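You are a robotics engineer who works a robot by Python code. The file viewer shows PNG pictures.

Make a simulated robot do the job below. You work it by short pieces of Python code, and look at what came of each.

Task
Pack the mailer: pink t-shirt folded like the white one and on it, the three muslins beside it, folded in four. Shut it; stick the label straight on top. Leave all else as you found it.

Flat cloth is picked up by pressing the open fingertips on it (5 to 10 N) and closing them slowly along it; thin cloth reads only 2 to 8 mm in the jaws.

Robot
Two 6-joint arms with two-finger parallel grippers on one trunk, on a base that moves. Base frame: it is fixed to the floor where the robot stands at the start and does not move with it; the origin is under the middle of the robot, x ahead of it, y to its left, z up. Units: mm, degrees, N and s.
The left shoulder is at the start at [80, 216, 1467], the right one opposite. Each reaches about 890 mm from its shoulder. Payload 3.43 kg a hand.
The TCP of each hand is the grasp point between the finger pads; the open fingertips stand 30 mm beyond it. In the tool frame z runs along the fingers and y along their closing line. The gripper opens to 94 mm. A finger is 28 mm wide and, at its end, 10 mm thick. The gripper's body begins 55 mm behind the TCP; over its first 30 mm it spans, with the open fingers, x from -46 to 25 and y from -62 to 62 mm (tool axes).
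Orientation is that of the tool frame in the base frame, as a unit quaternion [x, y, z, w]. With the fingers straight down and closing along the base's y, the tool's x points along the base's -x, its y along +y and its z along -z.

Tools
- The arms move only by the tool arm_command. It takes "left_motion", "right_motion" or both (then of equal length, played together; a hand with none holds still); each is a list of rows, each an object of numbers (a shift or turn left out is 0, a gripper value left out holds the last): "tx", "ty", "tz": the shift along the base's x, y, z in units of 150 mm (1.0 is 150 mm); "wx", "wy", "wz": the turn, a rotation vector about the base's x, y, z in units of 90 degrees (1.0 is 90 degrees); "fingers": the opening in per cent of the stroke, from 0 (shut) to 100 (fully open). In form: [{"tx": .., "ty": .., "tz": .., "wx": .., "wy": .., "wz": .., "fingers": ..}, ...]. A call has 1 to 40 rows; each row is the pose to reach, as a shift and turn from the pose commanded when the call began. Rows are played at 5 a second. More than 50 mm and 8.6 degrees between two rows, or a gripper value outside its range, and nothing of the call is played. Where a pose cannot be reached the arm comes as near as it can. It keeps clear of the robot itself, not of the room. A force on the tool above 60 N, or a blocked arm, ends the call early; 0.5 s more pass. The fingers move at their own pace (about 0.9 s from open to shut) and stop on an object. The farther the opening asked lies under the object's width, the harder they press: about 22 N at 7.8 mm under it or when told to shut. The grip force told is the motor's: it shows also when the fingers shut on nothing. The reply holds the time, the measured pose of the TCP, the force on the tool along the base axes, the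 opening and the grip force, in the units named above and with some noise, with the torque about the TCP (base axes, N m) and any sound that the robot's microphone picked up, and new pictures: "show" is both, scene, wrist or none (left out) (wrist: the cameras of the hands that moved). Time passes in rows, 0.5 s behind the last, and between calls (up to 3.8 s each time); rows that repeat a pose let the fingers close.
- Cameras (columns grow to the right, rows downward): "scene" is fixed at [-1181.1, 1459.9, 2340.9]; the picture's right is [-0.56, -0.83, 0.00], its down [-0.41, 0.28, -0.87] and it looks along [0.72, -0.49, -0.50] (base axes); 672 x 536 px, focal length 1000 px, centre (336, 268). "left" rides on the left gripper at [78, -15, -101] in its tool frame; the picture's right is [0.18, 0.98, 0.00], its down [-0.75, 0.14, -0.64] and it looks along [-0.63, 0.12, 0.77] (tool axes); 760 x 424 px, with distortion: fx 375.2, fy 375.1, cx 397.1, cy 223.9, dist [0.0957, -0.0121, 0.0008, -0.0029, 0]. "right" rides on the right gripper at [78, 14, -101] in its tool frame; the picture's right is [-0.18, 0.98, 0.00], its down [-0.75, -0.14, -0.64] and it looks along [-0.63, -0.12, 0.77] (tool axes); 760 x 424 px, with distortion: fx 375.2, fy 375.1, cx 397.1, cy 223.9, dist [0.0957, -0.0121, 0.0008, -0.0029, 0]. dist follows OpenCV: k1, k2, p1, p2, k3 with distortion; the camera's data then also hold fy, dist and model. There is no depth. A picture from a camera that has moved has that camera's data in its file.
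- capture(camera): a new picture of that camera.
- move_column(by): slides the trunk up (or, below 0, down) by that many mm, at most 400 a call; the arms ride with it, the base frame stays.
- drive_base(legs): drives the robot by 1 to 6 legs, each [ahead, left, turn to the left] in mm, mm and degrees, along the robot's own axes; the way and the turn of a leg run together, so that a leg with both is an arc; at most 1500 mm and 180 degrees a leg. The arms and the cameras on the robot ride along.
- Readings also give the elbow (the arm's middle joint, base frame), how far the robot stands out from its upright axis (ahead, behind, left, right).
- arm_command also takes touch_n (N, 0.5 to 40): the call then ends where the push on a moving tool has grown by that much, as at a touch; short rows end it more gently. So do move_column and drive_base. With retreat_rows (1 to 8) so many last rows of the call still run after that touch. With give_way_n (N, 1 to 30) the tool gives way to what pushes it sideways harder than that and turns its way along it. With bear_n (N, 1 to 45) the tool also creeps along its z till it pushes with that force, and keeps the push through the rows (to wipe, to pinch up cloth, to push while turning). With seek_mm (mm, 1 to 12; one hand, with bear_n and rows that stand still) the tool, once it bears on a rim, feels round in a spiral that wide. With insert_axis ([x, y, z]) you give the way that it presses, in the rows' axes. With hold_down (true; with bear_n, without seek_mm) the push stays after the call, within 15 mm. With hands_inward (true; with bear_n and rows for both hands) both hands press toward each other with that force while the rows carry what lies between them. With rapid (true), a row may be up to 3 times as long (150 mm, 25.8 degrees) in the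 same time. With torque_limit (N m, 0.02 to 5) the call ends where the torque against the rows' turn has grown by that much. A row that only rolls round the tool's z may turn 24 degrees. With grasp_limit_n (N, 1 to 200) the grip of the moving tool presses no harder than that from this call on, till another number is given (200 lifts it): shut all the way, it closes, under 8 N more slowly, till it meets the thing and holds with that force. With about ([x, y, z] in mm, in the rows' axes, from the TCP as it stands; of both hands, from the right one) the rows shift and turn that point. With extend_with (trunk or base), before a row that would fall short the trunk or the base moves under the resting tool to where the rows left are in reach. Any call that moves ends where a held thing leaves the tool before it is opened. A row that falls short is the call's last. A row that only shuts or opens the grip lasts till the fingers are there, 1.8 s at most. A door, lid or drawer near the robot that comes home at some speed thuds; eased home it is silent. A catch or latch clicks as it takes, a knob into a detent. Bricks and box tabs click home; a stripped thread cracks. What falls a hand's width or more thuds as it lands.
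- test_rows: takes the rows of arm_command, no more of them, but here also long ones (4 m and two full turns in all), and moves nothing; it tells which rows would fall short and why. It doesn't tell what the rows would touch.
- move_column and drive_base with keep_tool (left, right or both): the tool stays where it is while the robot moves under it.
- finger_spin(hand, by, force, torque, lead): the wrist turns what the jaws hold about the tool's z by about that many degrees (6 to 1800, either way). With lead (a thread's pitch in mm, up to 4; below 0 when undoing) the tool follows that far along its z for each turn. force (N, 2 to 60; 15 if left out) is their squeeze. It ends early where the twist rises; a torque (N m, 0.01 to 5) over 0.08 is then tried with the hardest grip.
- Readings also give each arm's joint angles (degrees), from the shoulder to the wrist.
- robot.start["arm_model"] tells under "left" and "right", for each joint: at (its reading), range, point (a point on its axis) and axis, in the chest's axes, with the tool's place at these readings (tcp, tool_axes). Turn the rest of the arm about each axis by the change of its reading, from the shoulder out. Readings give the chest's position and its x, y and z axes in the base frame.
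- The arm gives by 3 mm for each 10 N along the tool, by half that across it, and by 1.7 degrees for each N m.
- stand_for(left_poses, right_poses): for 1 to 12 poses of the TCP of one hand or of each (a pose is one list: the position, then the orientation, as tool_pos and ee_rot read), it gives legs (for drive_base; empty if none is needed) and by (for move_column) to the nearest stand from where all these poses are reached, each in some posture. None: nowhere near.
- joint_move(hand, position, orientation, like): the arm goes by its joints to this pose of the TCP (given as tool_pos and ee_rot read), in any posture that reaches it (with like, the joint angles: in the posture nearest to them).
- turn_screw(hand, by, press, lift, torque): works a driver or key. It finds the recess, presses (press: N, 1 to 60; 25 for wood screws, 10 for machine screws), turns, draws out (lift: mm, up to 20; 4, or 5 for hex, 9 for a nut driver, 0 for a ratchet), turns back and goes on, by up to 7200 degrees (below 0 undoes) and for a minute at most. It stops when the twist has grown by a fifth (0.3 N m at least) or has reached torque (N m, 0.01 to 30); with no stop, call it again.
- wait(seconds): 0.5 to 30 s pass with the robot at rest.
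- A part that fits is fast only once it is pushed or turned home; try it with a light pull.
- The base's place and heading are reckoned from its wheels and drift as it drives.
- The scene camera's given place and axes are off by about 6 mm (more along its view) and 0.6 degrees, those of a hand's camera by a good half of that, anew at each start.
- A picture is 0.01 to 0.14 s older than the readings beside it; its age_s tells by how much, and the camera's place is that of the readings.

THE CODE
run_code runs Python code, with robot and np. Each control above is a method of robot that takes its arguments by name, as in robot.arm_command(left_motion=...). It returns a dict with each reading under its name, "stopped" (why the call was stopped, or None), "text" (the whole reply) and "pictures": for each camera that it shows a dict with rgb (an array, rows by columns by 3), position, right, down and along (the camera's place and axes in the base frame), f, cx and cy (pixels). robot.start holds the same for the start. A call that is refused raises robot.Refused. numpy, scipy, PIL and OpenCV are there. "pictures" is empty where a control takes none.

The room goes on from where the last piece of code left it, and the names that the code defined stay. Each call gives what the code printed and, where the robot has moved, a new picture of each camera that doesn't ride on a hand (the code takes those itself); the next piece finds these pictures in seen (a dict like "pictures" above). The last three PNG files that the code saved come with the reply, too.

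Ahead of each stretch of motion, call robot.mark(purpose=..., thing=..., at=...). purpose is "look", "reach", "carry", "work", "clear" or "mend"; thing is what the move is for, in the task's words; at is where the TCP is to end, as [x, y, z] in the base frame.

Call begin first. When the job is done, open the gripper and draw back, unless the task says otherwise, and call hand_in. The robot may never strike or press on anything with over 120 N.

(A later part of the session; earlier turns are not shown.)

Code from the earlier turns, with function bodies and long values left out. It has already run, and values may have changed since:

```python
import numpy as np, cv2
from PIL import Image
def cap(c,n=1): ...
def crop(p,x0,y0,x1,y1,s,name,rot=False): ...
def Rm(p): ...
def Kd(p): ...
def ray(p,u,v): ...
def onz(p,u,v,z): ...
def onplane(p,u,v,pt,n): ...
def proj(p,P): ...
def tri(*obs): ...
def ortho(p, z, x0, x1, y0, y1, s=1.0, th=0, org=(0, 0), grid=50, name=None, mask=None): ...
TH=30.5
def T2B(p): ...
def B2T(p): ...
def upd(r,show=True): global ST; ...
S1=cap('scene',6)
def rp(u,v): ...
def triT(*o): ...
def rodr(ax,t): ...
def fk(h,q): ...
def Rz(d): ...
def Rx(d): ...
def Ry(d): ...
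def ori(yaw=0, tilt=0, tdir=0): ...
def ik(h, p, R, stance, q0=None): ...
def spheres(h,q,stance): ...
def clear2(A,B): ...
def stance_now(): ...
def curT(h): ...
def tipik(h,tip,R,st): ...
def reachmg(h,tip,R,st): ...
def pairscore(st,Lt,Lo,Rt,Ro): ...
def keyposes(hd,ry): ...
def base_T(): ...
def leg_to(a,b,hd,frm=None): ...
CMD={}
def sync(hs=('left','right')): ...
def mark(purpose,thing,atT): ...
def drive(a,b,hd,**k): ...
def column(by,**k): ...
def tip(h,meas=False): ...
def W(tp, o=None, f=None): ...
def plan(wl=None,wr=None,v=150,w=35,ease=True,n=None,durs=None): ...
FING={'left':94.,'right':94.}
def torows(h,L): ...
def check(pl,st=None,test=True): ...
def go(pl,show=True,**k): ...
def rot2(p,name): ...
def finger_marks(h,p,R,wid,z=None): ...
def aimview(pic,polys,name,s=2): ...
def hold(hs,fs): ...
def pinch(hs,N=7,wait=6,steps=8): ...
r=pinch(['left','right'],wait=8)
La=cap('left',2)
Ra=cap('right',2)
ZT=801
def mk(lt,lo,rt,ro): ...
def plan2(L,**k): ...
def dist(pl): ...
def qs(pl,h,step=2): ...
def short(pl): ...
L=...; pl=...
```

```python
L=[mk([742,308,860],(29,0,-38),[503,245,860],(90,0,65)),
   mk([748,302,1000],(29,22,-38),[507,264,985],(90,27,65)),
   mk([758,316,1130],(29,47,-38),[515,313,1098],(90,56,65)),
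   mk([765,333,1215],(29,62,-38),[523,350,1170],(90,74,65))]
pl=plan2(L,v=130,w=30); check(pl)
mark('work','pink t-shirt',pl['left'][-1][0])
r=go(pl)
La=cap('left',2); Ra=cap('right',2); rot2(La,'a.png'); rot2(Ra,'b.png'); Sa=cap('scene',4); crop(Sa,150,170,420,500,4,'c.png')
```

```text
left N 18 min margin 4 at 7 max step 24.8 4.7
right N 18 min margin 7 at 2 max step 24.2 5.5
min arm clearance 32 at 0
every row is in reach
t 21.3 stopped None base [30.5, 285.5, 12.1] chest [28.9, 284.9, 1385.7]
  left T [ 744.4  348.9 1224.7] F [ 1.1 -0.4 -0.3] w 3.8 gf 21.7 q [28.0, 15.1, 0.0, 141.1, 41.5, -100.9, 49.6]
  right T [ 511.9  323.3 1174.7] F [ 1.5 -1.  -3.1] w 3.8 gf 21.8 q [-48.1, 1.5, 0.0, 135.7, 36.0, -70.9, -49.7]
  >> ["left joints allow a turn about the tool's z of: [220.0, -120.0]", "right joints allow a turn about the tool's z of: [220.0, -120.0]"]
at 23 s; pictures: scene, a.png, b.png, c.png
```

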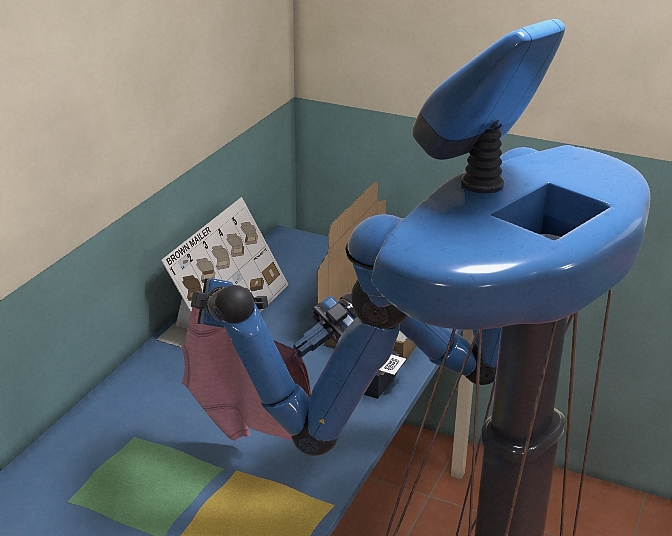

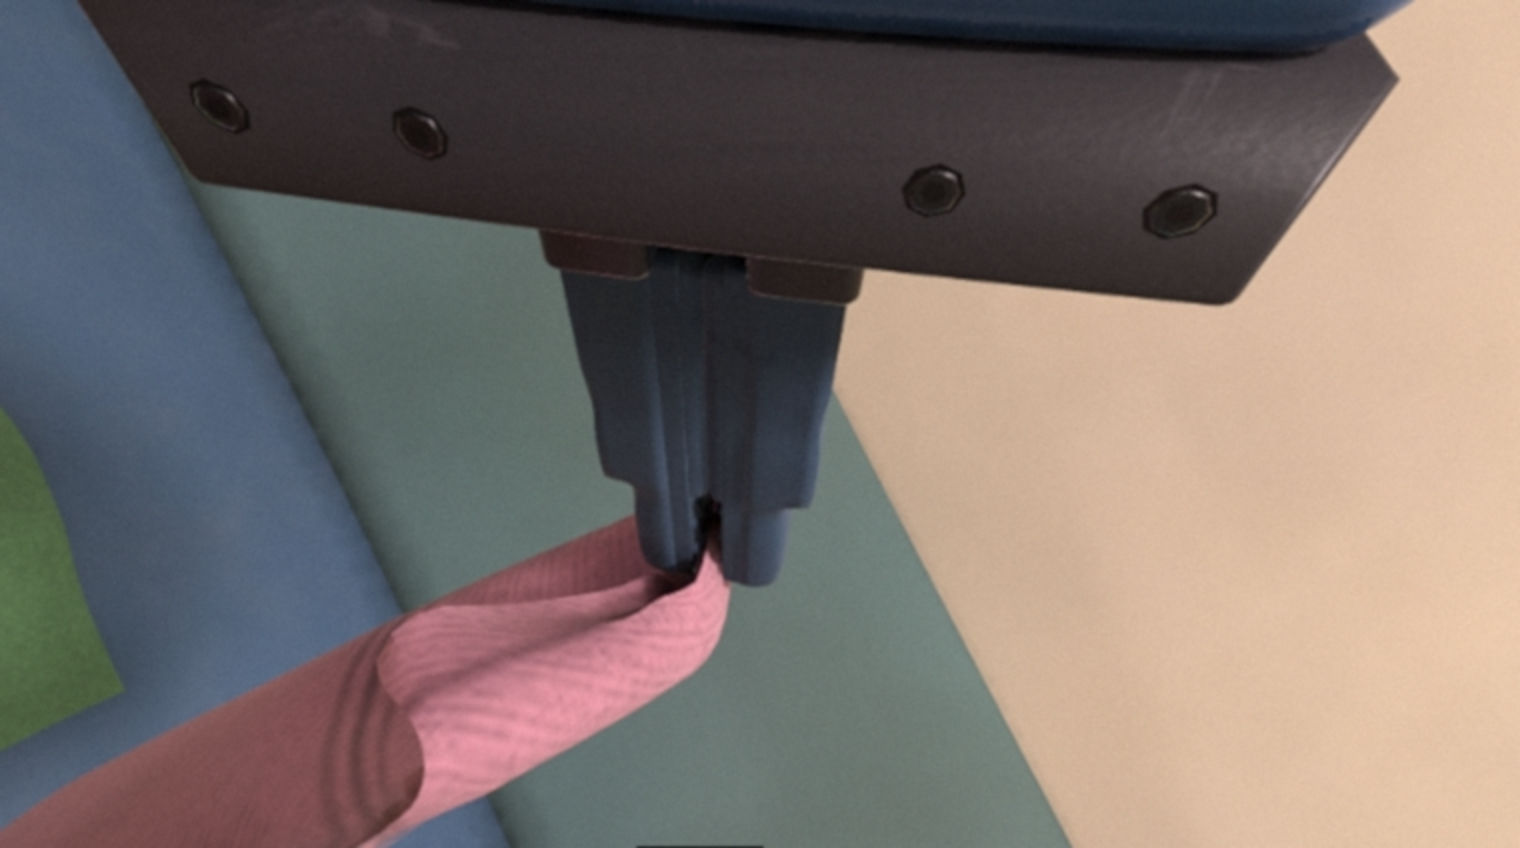

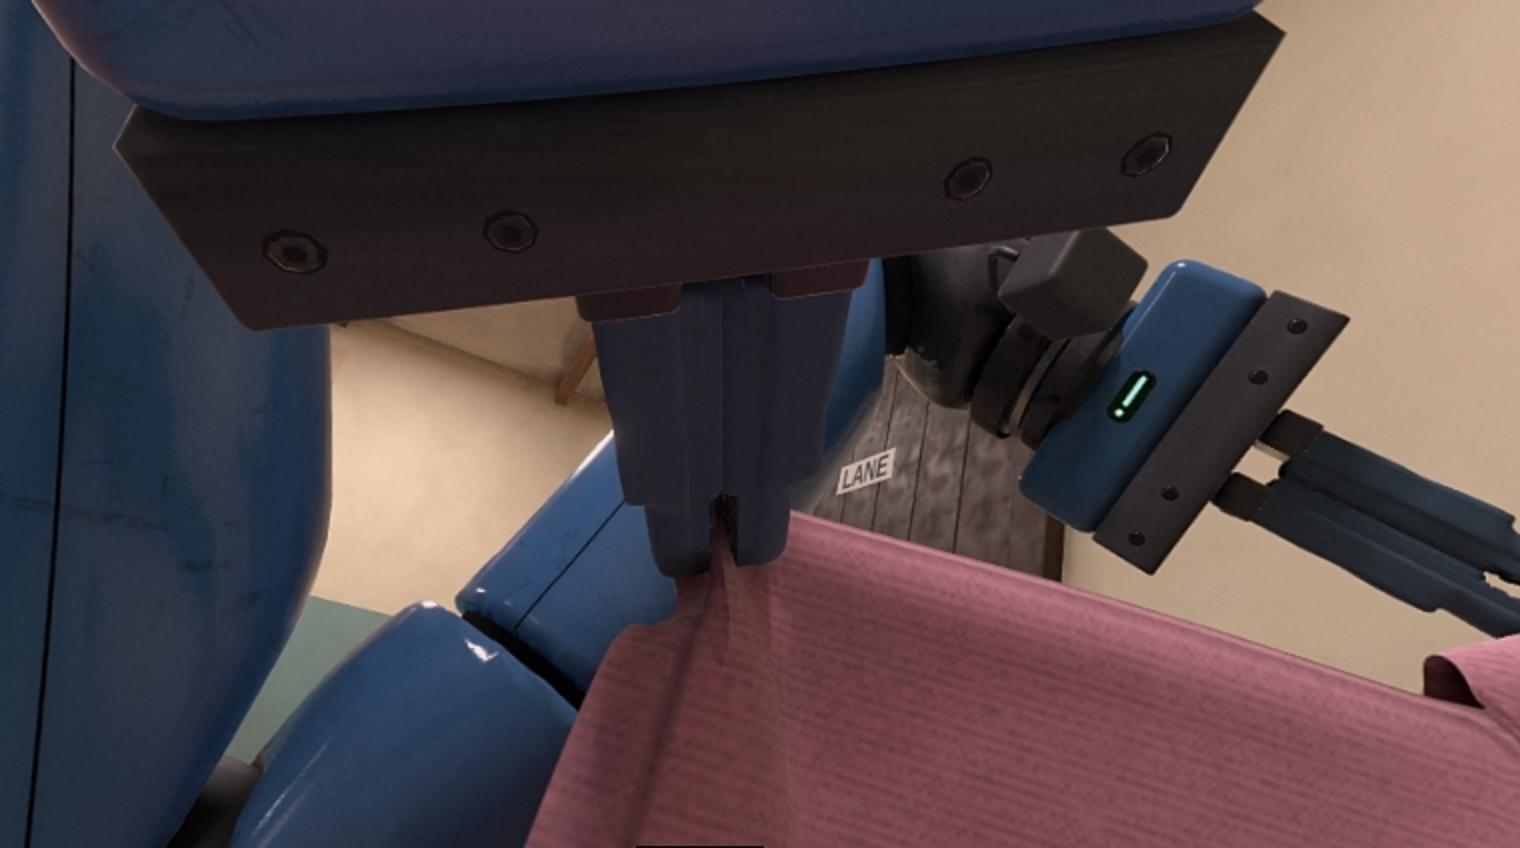

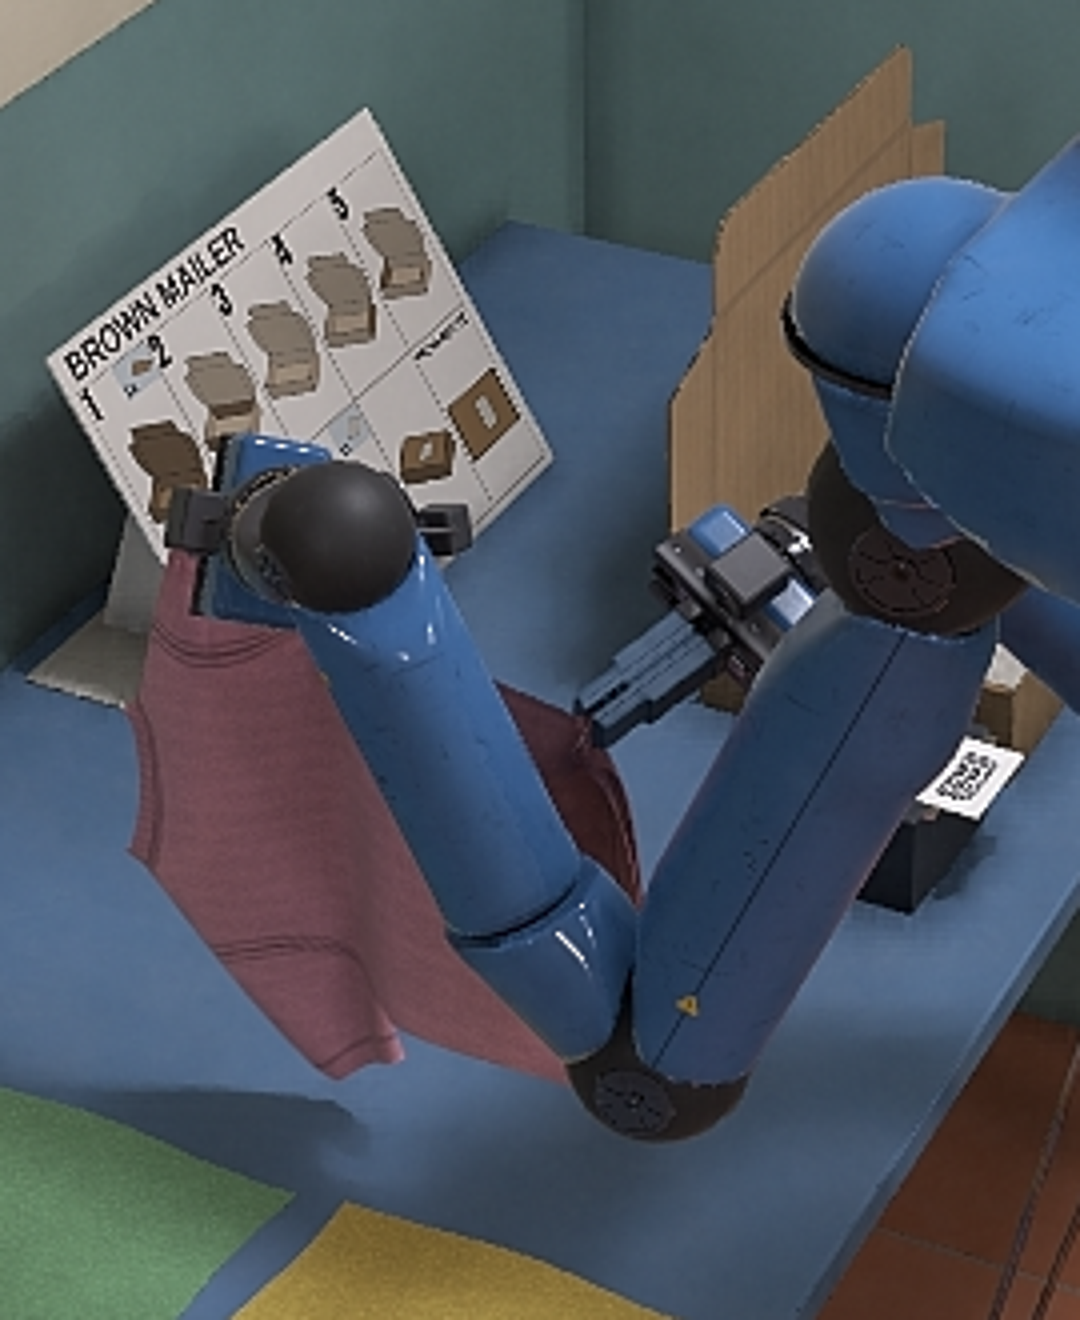

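```python
tl,tr=tip('left'),tip('right'); n=np.cross(tl-tr,[0,0,1]); n/=np.linalg.norm(n)
for nm,uv in dict(sleevetop=(336,1080),sleevelow=(403,1058),neckR=(132,852),neckL=(128,706),shoulderR=(218,952),hem=(566,1082)).items():
    print(nm,B2T(onplane(Sa,150+uv[0]/4-.5,170+uv[1]/4-.5,T2B(tl),T2B(n))))
# offset of scene camera against the arm's readings
print('right tip in scene',proj(Sa,T2B(tr)),(150+590/4-.5,170+728/4-.5))
```

```text
sleevetop [699.9 337.6 852.6]
sleevelow [652.2 340.9 887.9]
neckR [833.7 328.2 965.7]
neckL [ 826.7  328.7 1069.4]
shoulderR [777.5 332.1 915.1]
hem [544.  348.5 914.6]
right tip in scene [[296.9 346.6]] (297.0, 351.5)
at 23 s; pictures: none, as the robot has not moved
```

```python
L=[mk([765,326,1191],(29,58,-38),[523,342,1145],(90,70,65)),
   mk([763,274,1161],(29,52,-38),[521,286,1113],(90,62,65)),
   mk([759,140,1030],(29,26,-38),[517,145,979],(90,30,65)),
   mk([755,8,902],(29,3,-38),[514,8,848],(90,0,65))]
pl=plan2(L,v=130,w=30); check(pl); print(dist(pl))
```

```text
left N 21 min margin 6 at 0 max step 24.7 3.2
right N 21 min margin 5 at 14 max step 25.3 4.0
min arm clearance 41 at 0
every row is in reach
[246.8 246.9 246.9 247.  247.  247.1 247.2 247.2 247.3 247.3 247.4 247.4
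 247.4 247.3 247.3 247.3 247.2 247.2 247.1 247.  247. ]
at 24 s; pictures: scene
```

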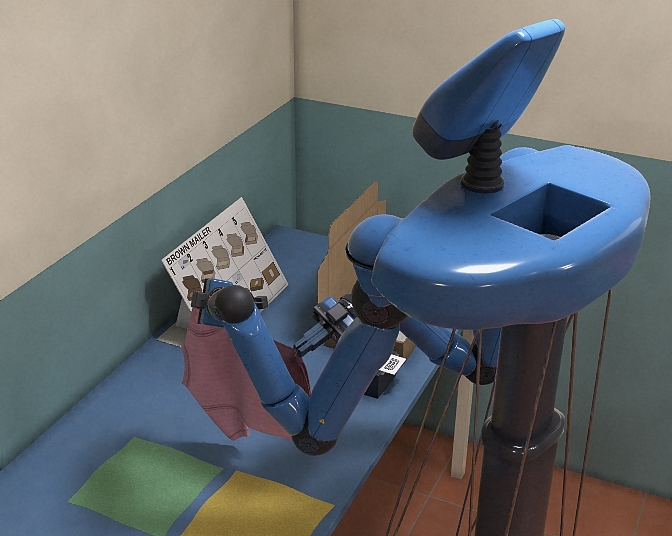

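```python
mark('work','pink t-shirt',pl['left'][-1][0])
r=go(pl)
La=cap('left',2); Ra=cap('right',2); rot2(La,'a.png'); rot2(Ra,'b.png'); Sa=cap('scene',4); ortho(Sa,797,400,950,-200,450,2,th=TH,name='c.png')
```

```text
t 28.2 stopped None base [30.5, 285.5, 12.1] chest [28.8, 284.9, 1385.7]
  left T [753.2   8.7 927.9] F [ 1.1 -1.   1.9] w 3.8 gf 22.0 q [-24.2, 40.8, 0.0, 55.3, -0.3, -93.0, 71.5]
  right T [514.2   7.7 874.3] F [-1.3  1.  -0.5] w 3.5 gf 21.9 q [-19.6, -2.3, 0.0, 109.3, -0.3, -107.0, -89.0]
  >> ["left joints allow a turn about the tool's z of: [240.0, -100.0]", "right joints allow a turn about the tool's z of: [260.0, -80.0]"]
at 29 s; pictures: scene, a.png, b.png, c.png
```

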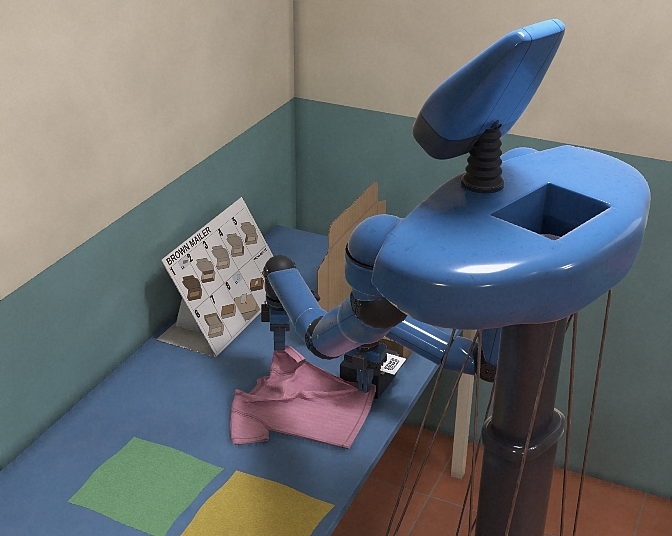

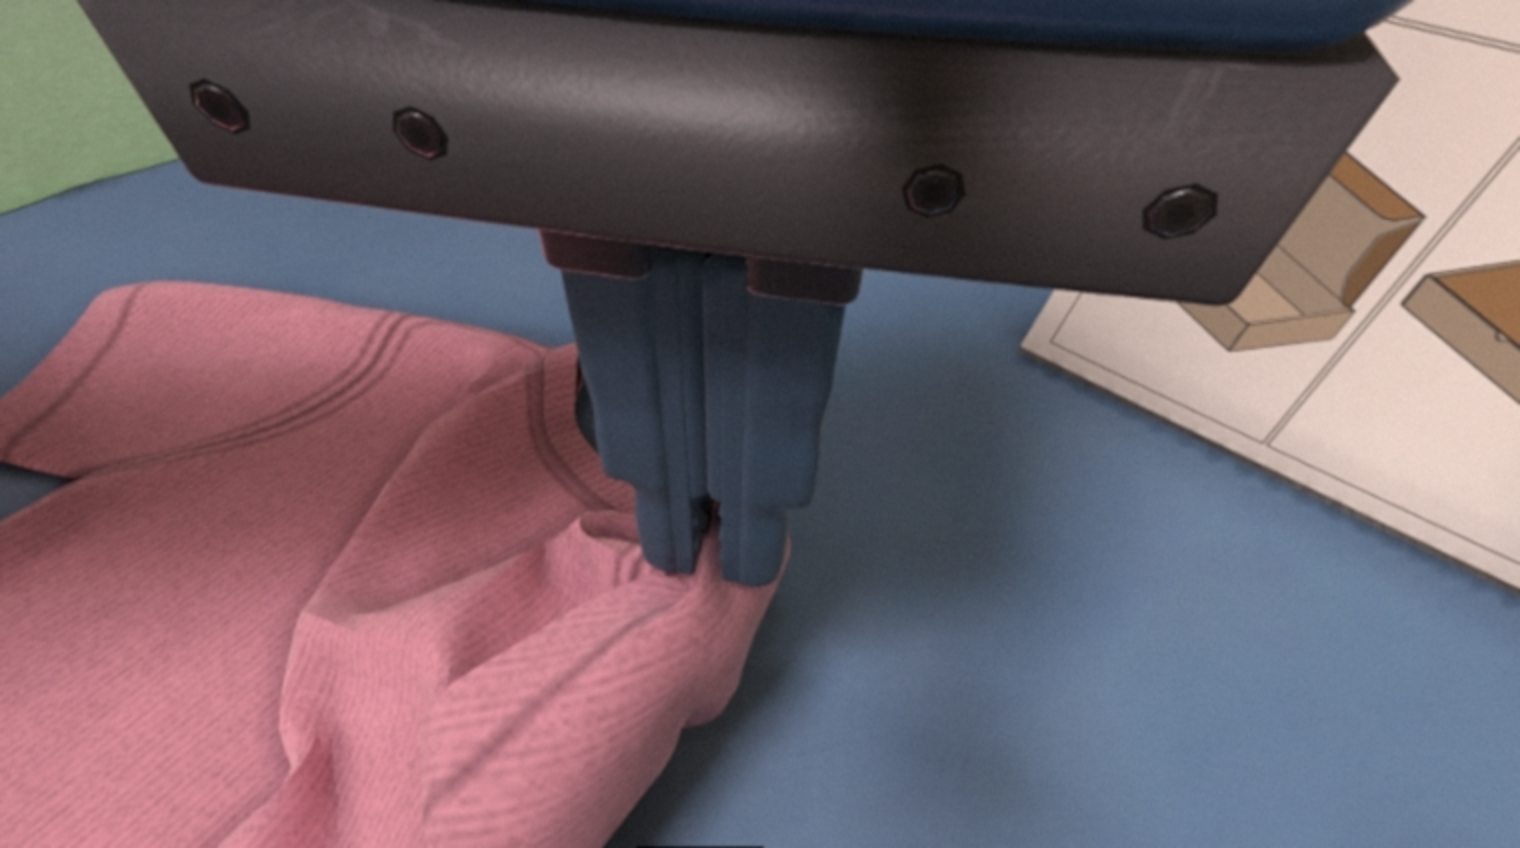

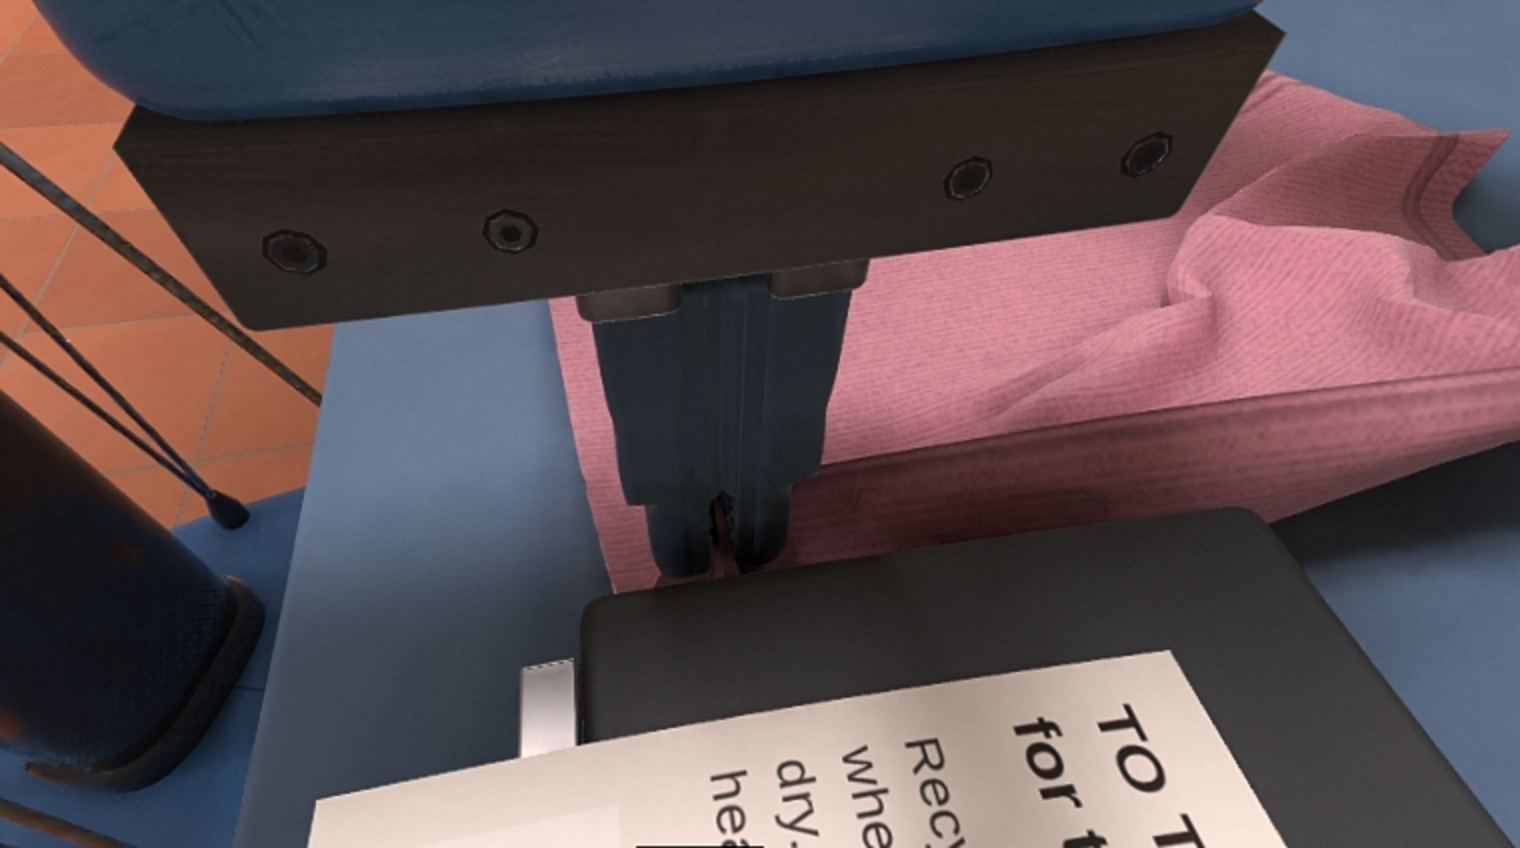

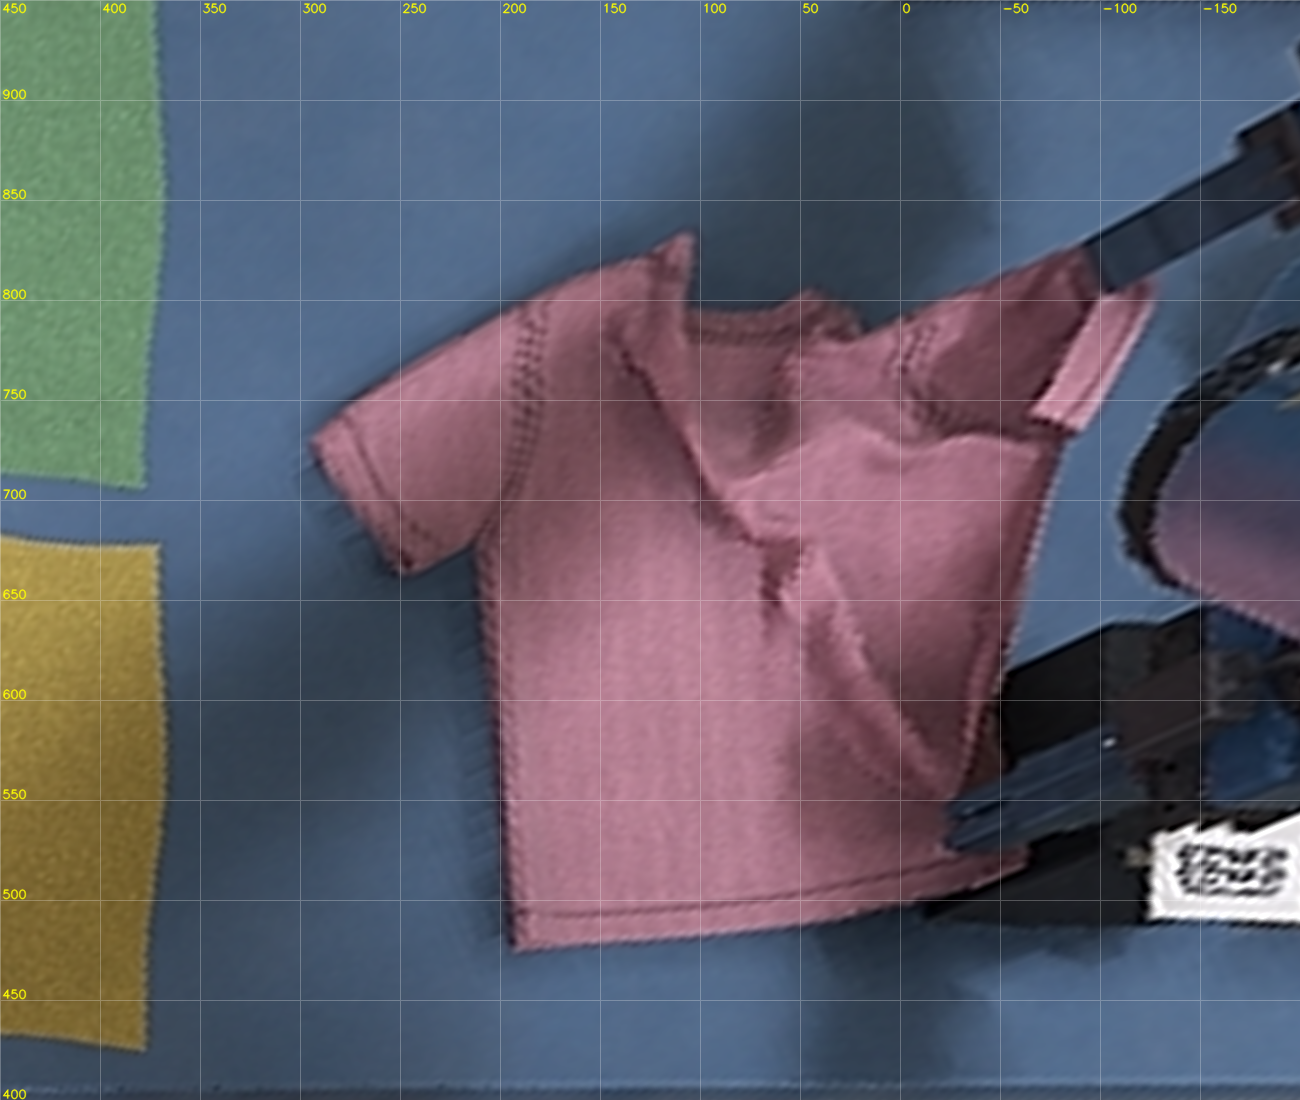

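```python
Sa=cap('scene',8); crop(Sa,220,320,400,460,8,'a.png')
for nm,uv in dict(flapL_top=(138,550),flapL_low=(138,660),flapL_root=(190,462),tuckL_top=(205,325),tuckR_top=(428,105),lidR_top=(438,207),flapR_top=(481,203),hingeR=(433,528)).items():
    print(nm,[B2T(onplane(S1,290+uv[0]/5-.5,160+uv[1]/5-.5,T2B([a,0,0]),T2B([1,0,0]))) for a in(712,740)])
ortho(La,805,650,900,-100,330,3,th=TH,name='b.png',grid=25)
ortho(Ra,805,430,880,-100,300,2.5,th=TH,name='c.png',grid=25)
```

```text
flapL_top [array([ 712. , -126.2, 1057.4]), array([ 740. , -182.4, 1021.1])]
flapL_low [array([ 712. , -124.8,  992.3]), array([ 740. , -181. ,  954.1])]
flapL_root [array([ 712. , -187.9, 1078. ]), array([ 740. , -245.8, 1042.2])]
tuckL_top [array([ 712. , -206.5, 1149.4]), array([ 740. , -264.9, 1115.7])]
tuckR_top [array([ 712. , -496.7, 1151.7]), array([ 740. , -563.4, 1118. ])]
lidR_top [array([ 712. , -514.7, 1080.1]), array([ 740. , -581.8, 1044.4])]
flapR_top [array([ 712. , -579.7, 1053.9]), array([ 740. , -648.7, 1017.4])]
hingeR [array([ 712. , -518.3,  867.1]), array([ 740. , -585.5,  825.4])]
at 29 s; pictures: a.png, b.png, c.png
```

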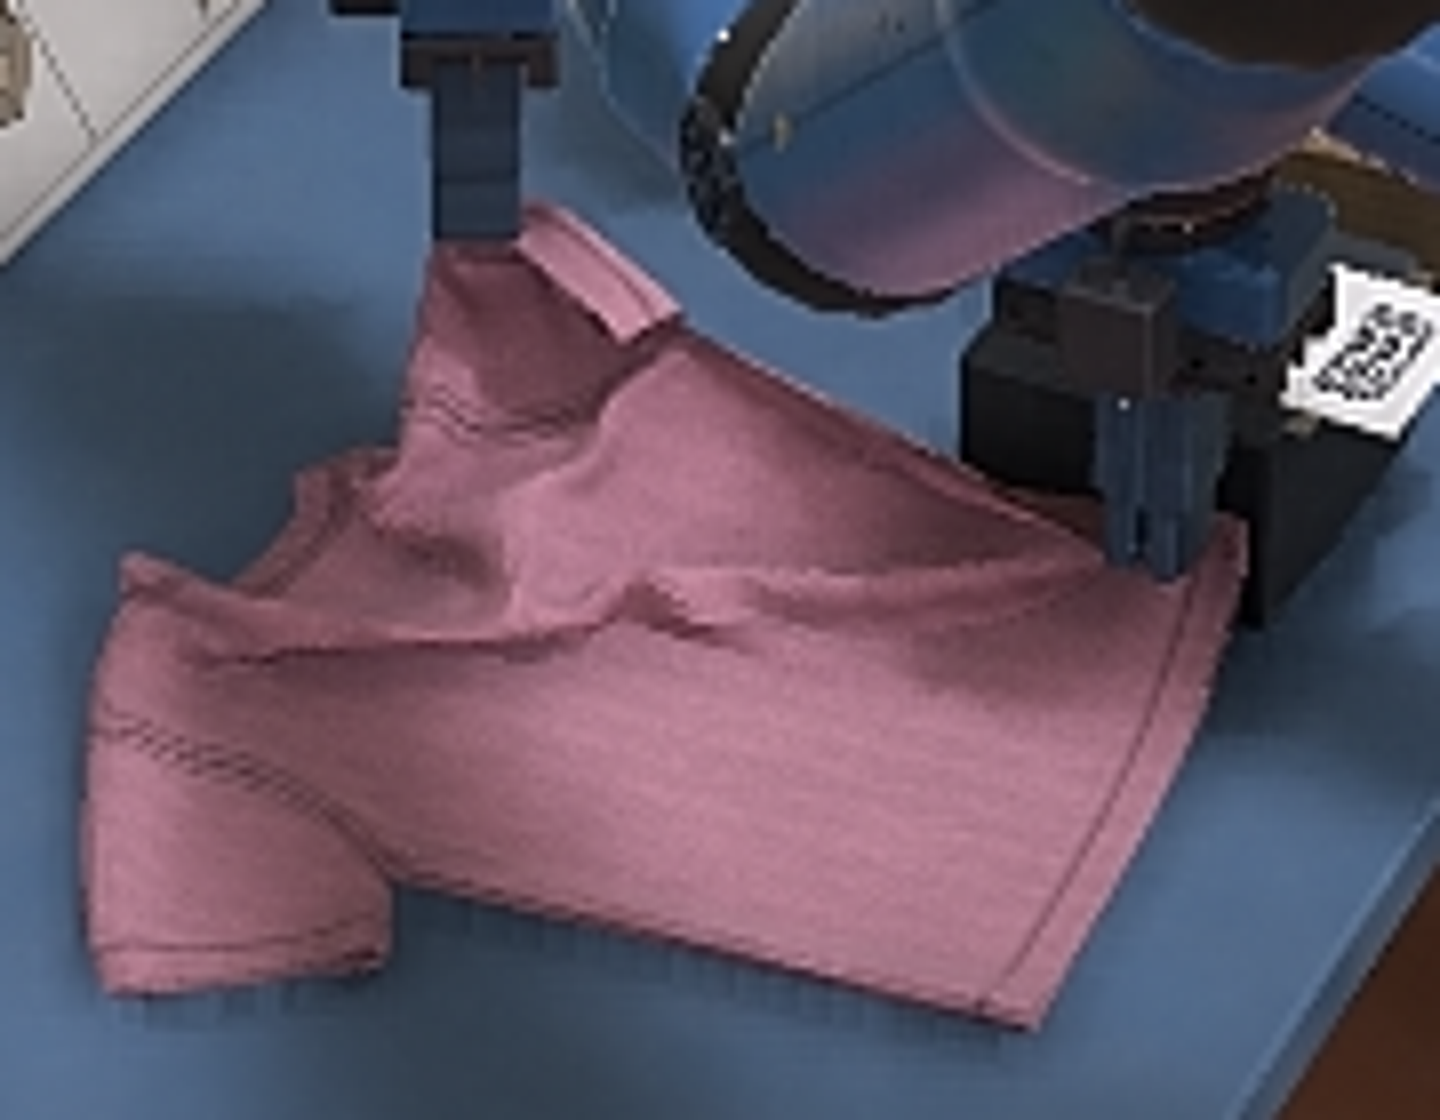

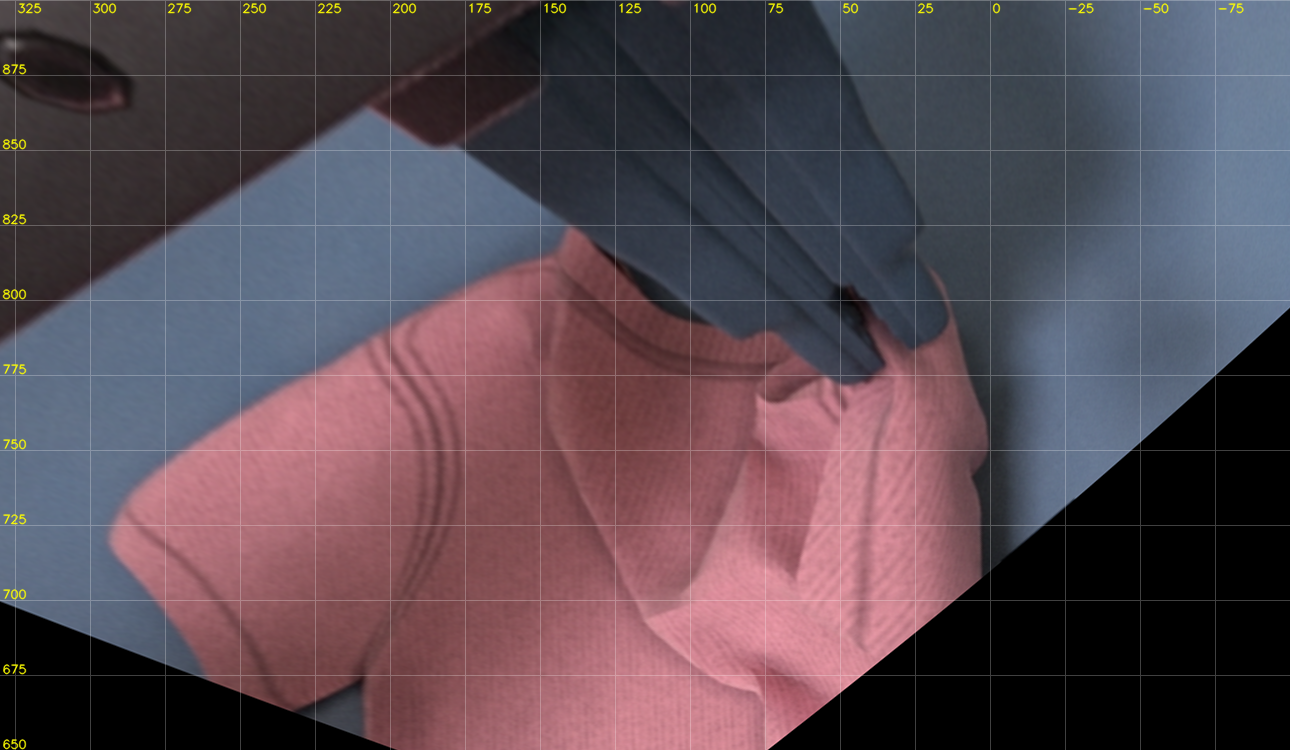

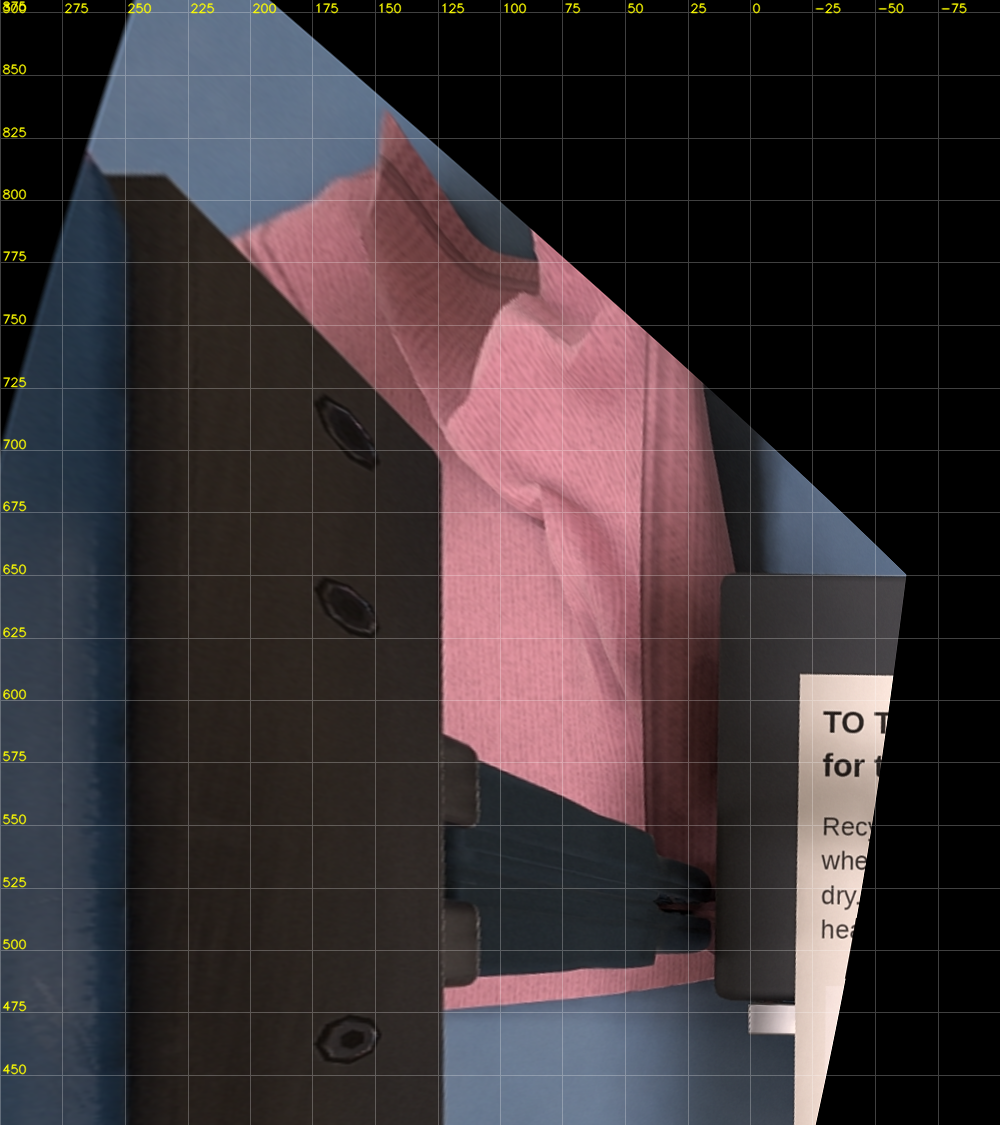

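```python
Lup=[mk([759,130,1035],(29,27,-38),[517,135,984],(90,32,65)),
   mk([763,275,1172],(29,54,-38),[521,280,1121],(90,65,65)),
   mk([765,335,1204],(29,60,-38),[523,340,1151],(90,71,65)),
   mk([765,378,1206],(29,61,-38),[523,380,1152],(90,71,65))]
pl=plan2(Lup,v=130,w=30); check(pl); print(dist(pl))
```

```text
left N 21 min margin 6 at 17 max step 25.7 3.4
right N 21 min margin 4 at 3 max step 24.8 4.3
min arm clearance 39 at 20
every row is in reach
[247.  247.1 247.1 247.2 247.2 247.3 247.3 247.4 247.4 247.4 247.3 247.3
 247.3 247.2 247.3 247.4 247.5 247.7 247.8 248.  248. ]
at 29 s; pictures: scene
```

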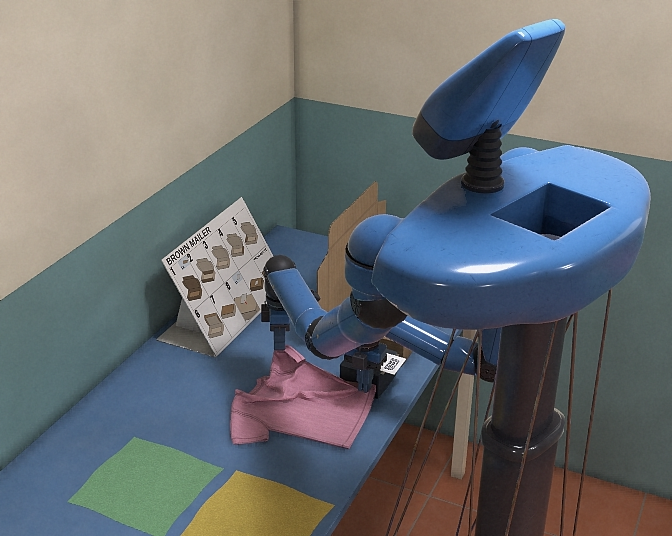

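```python
def sheetclear(pl):
    out=[]
    for i in range(len(pl['left'])):
        sp=spheres('left',ik('left',*pl['left'][i][:2],stance_now())[0],stance_now())[:18]
        tl=pl['left'][i][0]+30*pl['left'][i][1][:,2]; tr=pl['right'][i][0]+30*pl['right'][i][1][:,2]
        A,Z=np.meshgrid(np.linspace(tr[0]-40,tr[0]+170,12),np.linspace(800,tr[2],12)); P=np.stack([A.ravel(),np.full(A.size,tr[1]),Z.ravel(),np.zeros(A.size)],1)
        out.append(round(clear2(sp,P)))
    return out
print(sheetclear(pl))
if min(sheetclear(pl))>8:
    mark('mend','pink t-shirt',pl['left'][-1][0])
    r=go(pl); Sa=cap('scene',6); crop(Sa,150,230,390,500,4,'c.png')
    tl,tr=tip('left'),tip('right')
```

```text
[187, 184, 181, 177, 174, 171, 167, 151, 138, 126, 115, 104, 95, 87, 80, 72, 60, 49, 39, 30, 25]
t 33.2 stopped None base [30.5, 285.5, 12.1] chest [28.7, 284.9, 1385.7]
  left T [ 743.9  394.4 1216.8] F [ 2.9 -0.4  0.1] w 3.5 gf 21.9 q [36.3, 15.7, 0.0, 138.6, 48.0, -103.2, 45.4]
  right T [ 511.6  354.7 1158.2] F [ 0.6 -0.5 -2.2] w 3.5 gf 22.0 q [-53.5, 3.6, 0.0, 131.7, 29.9, -70.2, -46.9]
  >> ["left joints allow a turn about the tool's z of: [210.0, -120.0]", "right joints allow a turn about the tool's z of: [220.0, -120.0]"]
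at 34 s; pictures: scene, c.png
```

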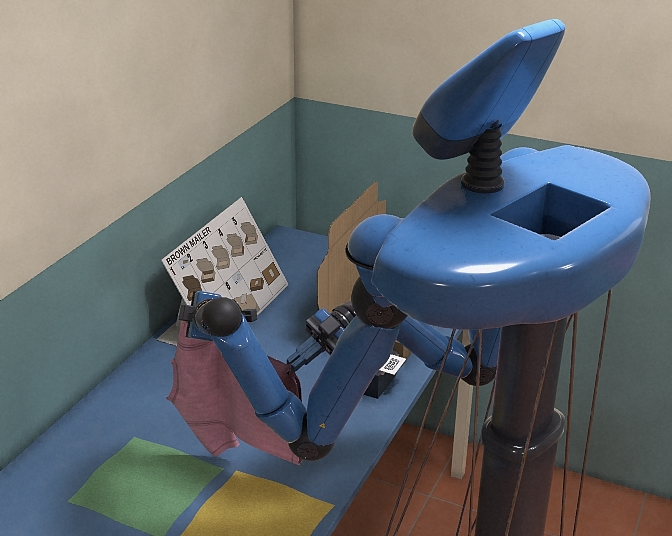

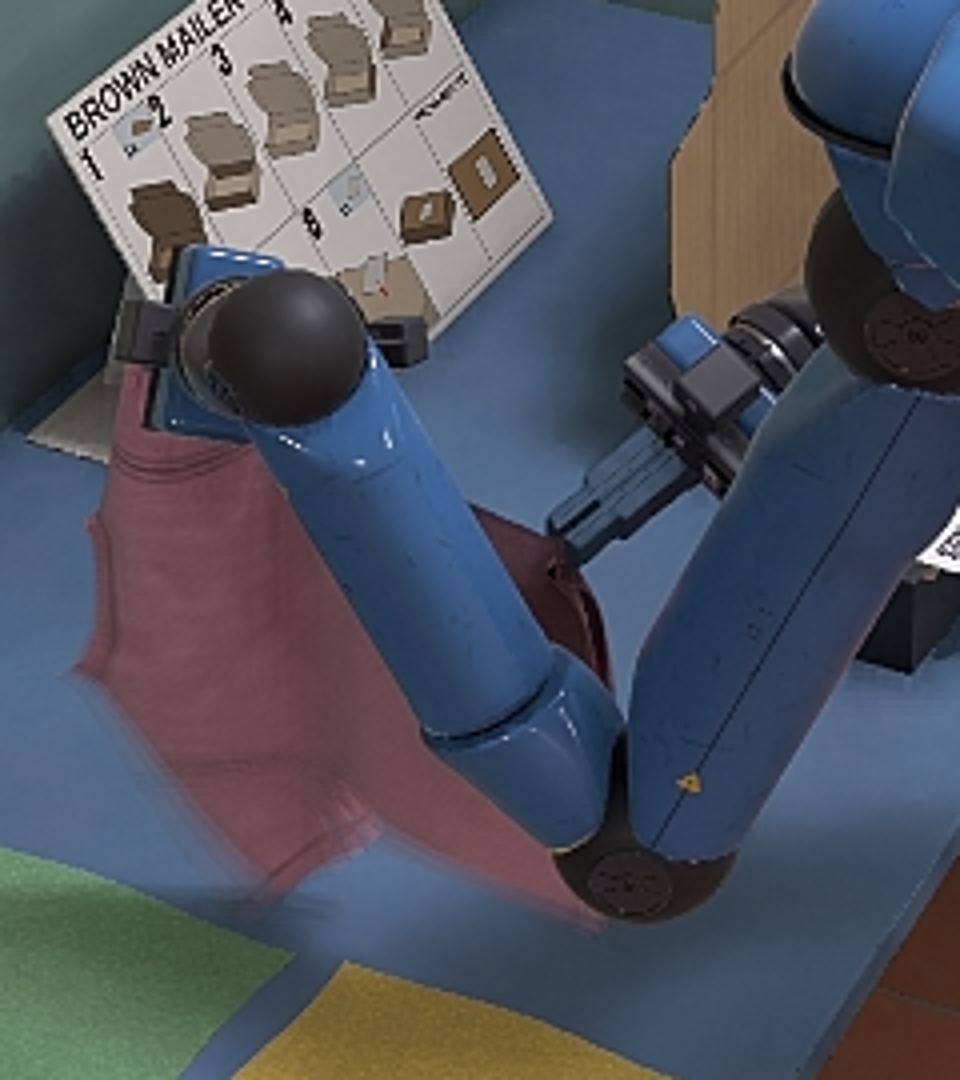

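```python
fr=[cap('scene',1) for i in range(6)]
row=np.concatenate([f['rgb'][300:480,160:320] for f in fr[:3]],1); row2=np.concatenate([f['rgb'][300:480,160:320] for f in fr[3:]],1)
Image.fromarray(np.concatenate([row,row2],0)).resize((1440,1080),Image.BICUBIC).save('a.png')
```

```text
at 37 s; pictures: a.png
```

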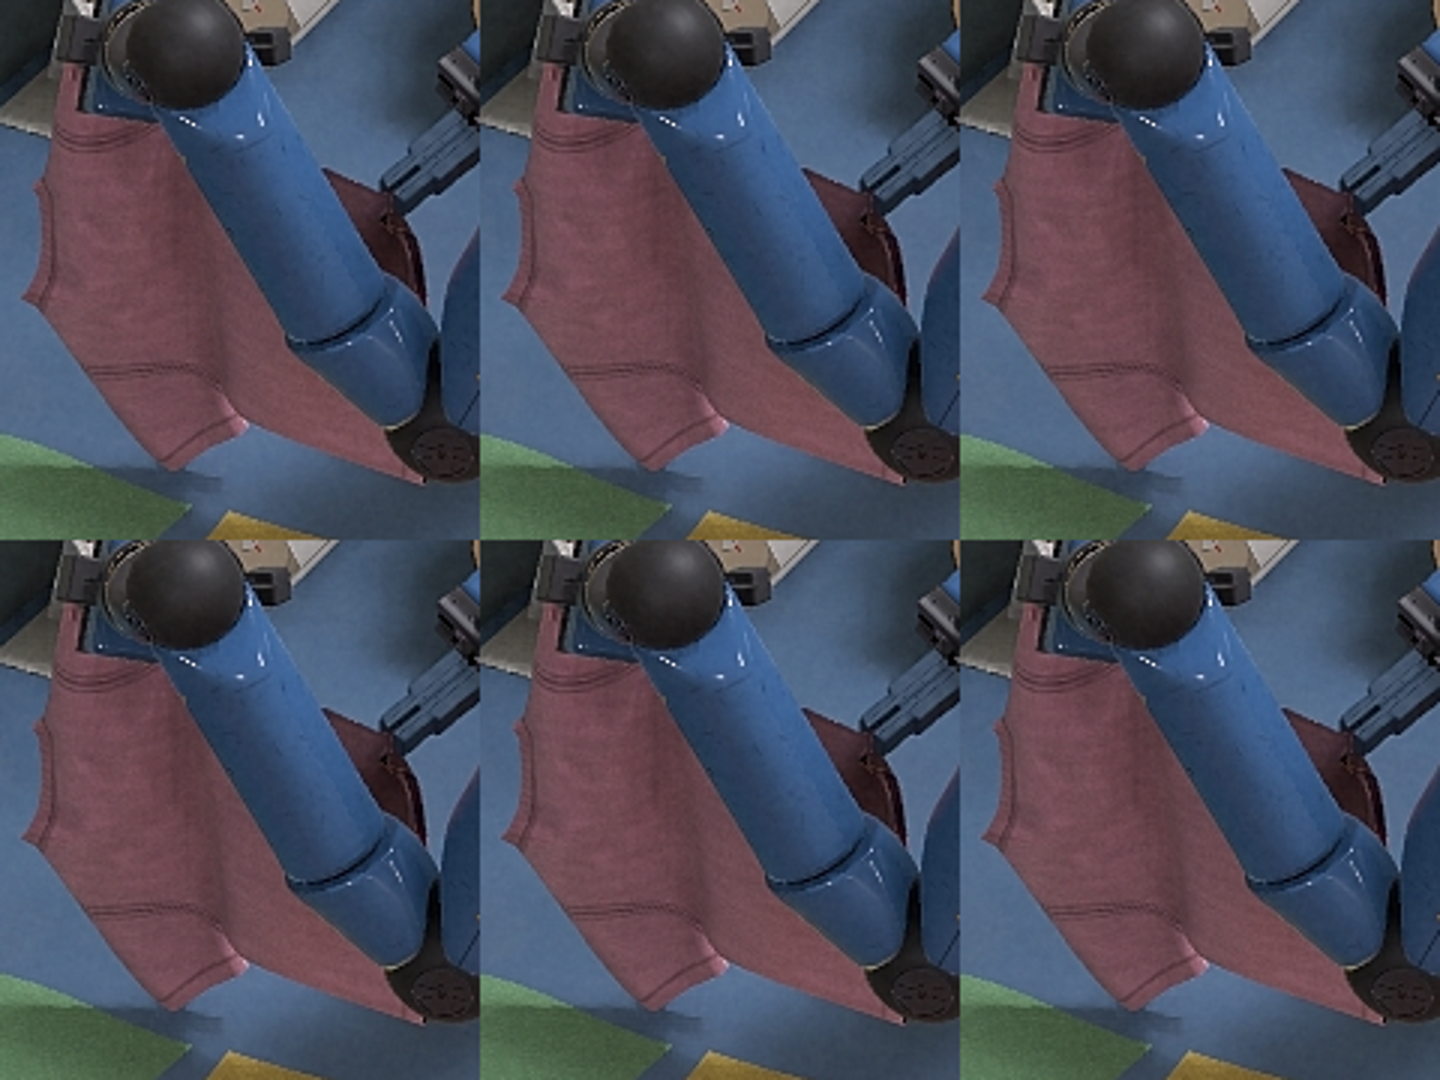

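```python
L=[mk([765,362,ZT+385],(29,57,-38),[523,364,ZT+331],(90,68,65)),
   mk([765,285,ZT+345],(29,50,-38),[523,287,ZT+290],(90,60,65)),
   mk([765,218,ZT+300],(29,41,-38),[524,222,ZT+243],(90,51,65)),
   mk([764,98,ZT+200],(29,22,-45),[524,110,ZT+139],(90,26,65)),
   mk([764,5,ZT+100],(29,12,-55),[525,38,ZT+42],(90,3,65)),
   mk([764,-30,ZT+50],(29,12,-60),[525,31,ZT+20],(90,0,65))]
pl=plan2(L,v=120,w=30); check(pl); print(dist(pl)); 
ok='every row' in short(pl)
if ok:
    mark('mend','pink t-shirt',pl['left'][-1][0])
    r=go(pl)
    La=cap('left',2); Ra=cap('right',2); rot2(La,'a.png'); rot2(Ra,'b.png'); Sa=cap('scene',4); ortho(Sa,797,400,950,-200,450,2,th=TH,name='c.png')
```

```text
left N 25 min margin 8 at 0 max step 23.6 2.9
right N 25 min margin 8 at 16 max step 22.8 3.9
min arm clearance 39 at 0
every row is in reach
[248.  248.  248.  248.1 248.1 248.2 248.  247.7 247.7 247.8 247.8 247.8
 247.8 247.8 247.8 248.  248.2 248.6 248.8 248.8 248.4 248.  247.8 248.
 248.5]
t 42.4 stopped None base [30.5, 285.5, 12.1] chest [28.7, 284.8, 1385.7]
  left T [760.9 -24.7 876.3] F [ 0.3  0.5 -1.1] w 3.5 gf 22.5 q [-24.7, 42.2, 0.0, 42.7, 3.6, -73.5, 71.6]
  right T [525.8  31.3 847.4] F [-0.5  1.1 -0.9] w 3.5 gf 21.9 q [-23.5, -0.8, 0.0, 102.8, -0.3, -102.0, -84.9]
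  >> ["left joints allow a turn about the tool's z of: [240.0, -100.0]", "right joints allow a turn about the tool's z of: [250.0, -80.0]"]
at 42 s; pictures: scene, a.png, b.png, c.png
```

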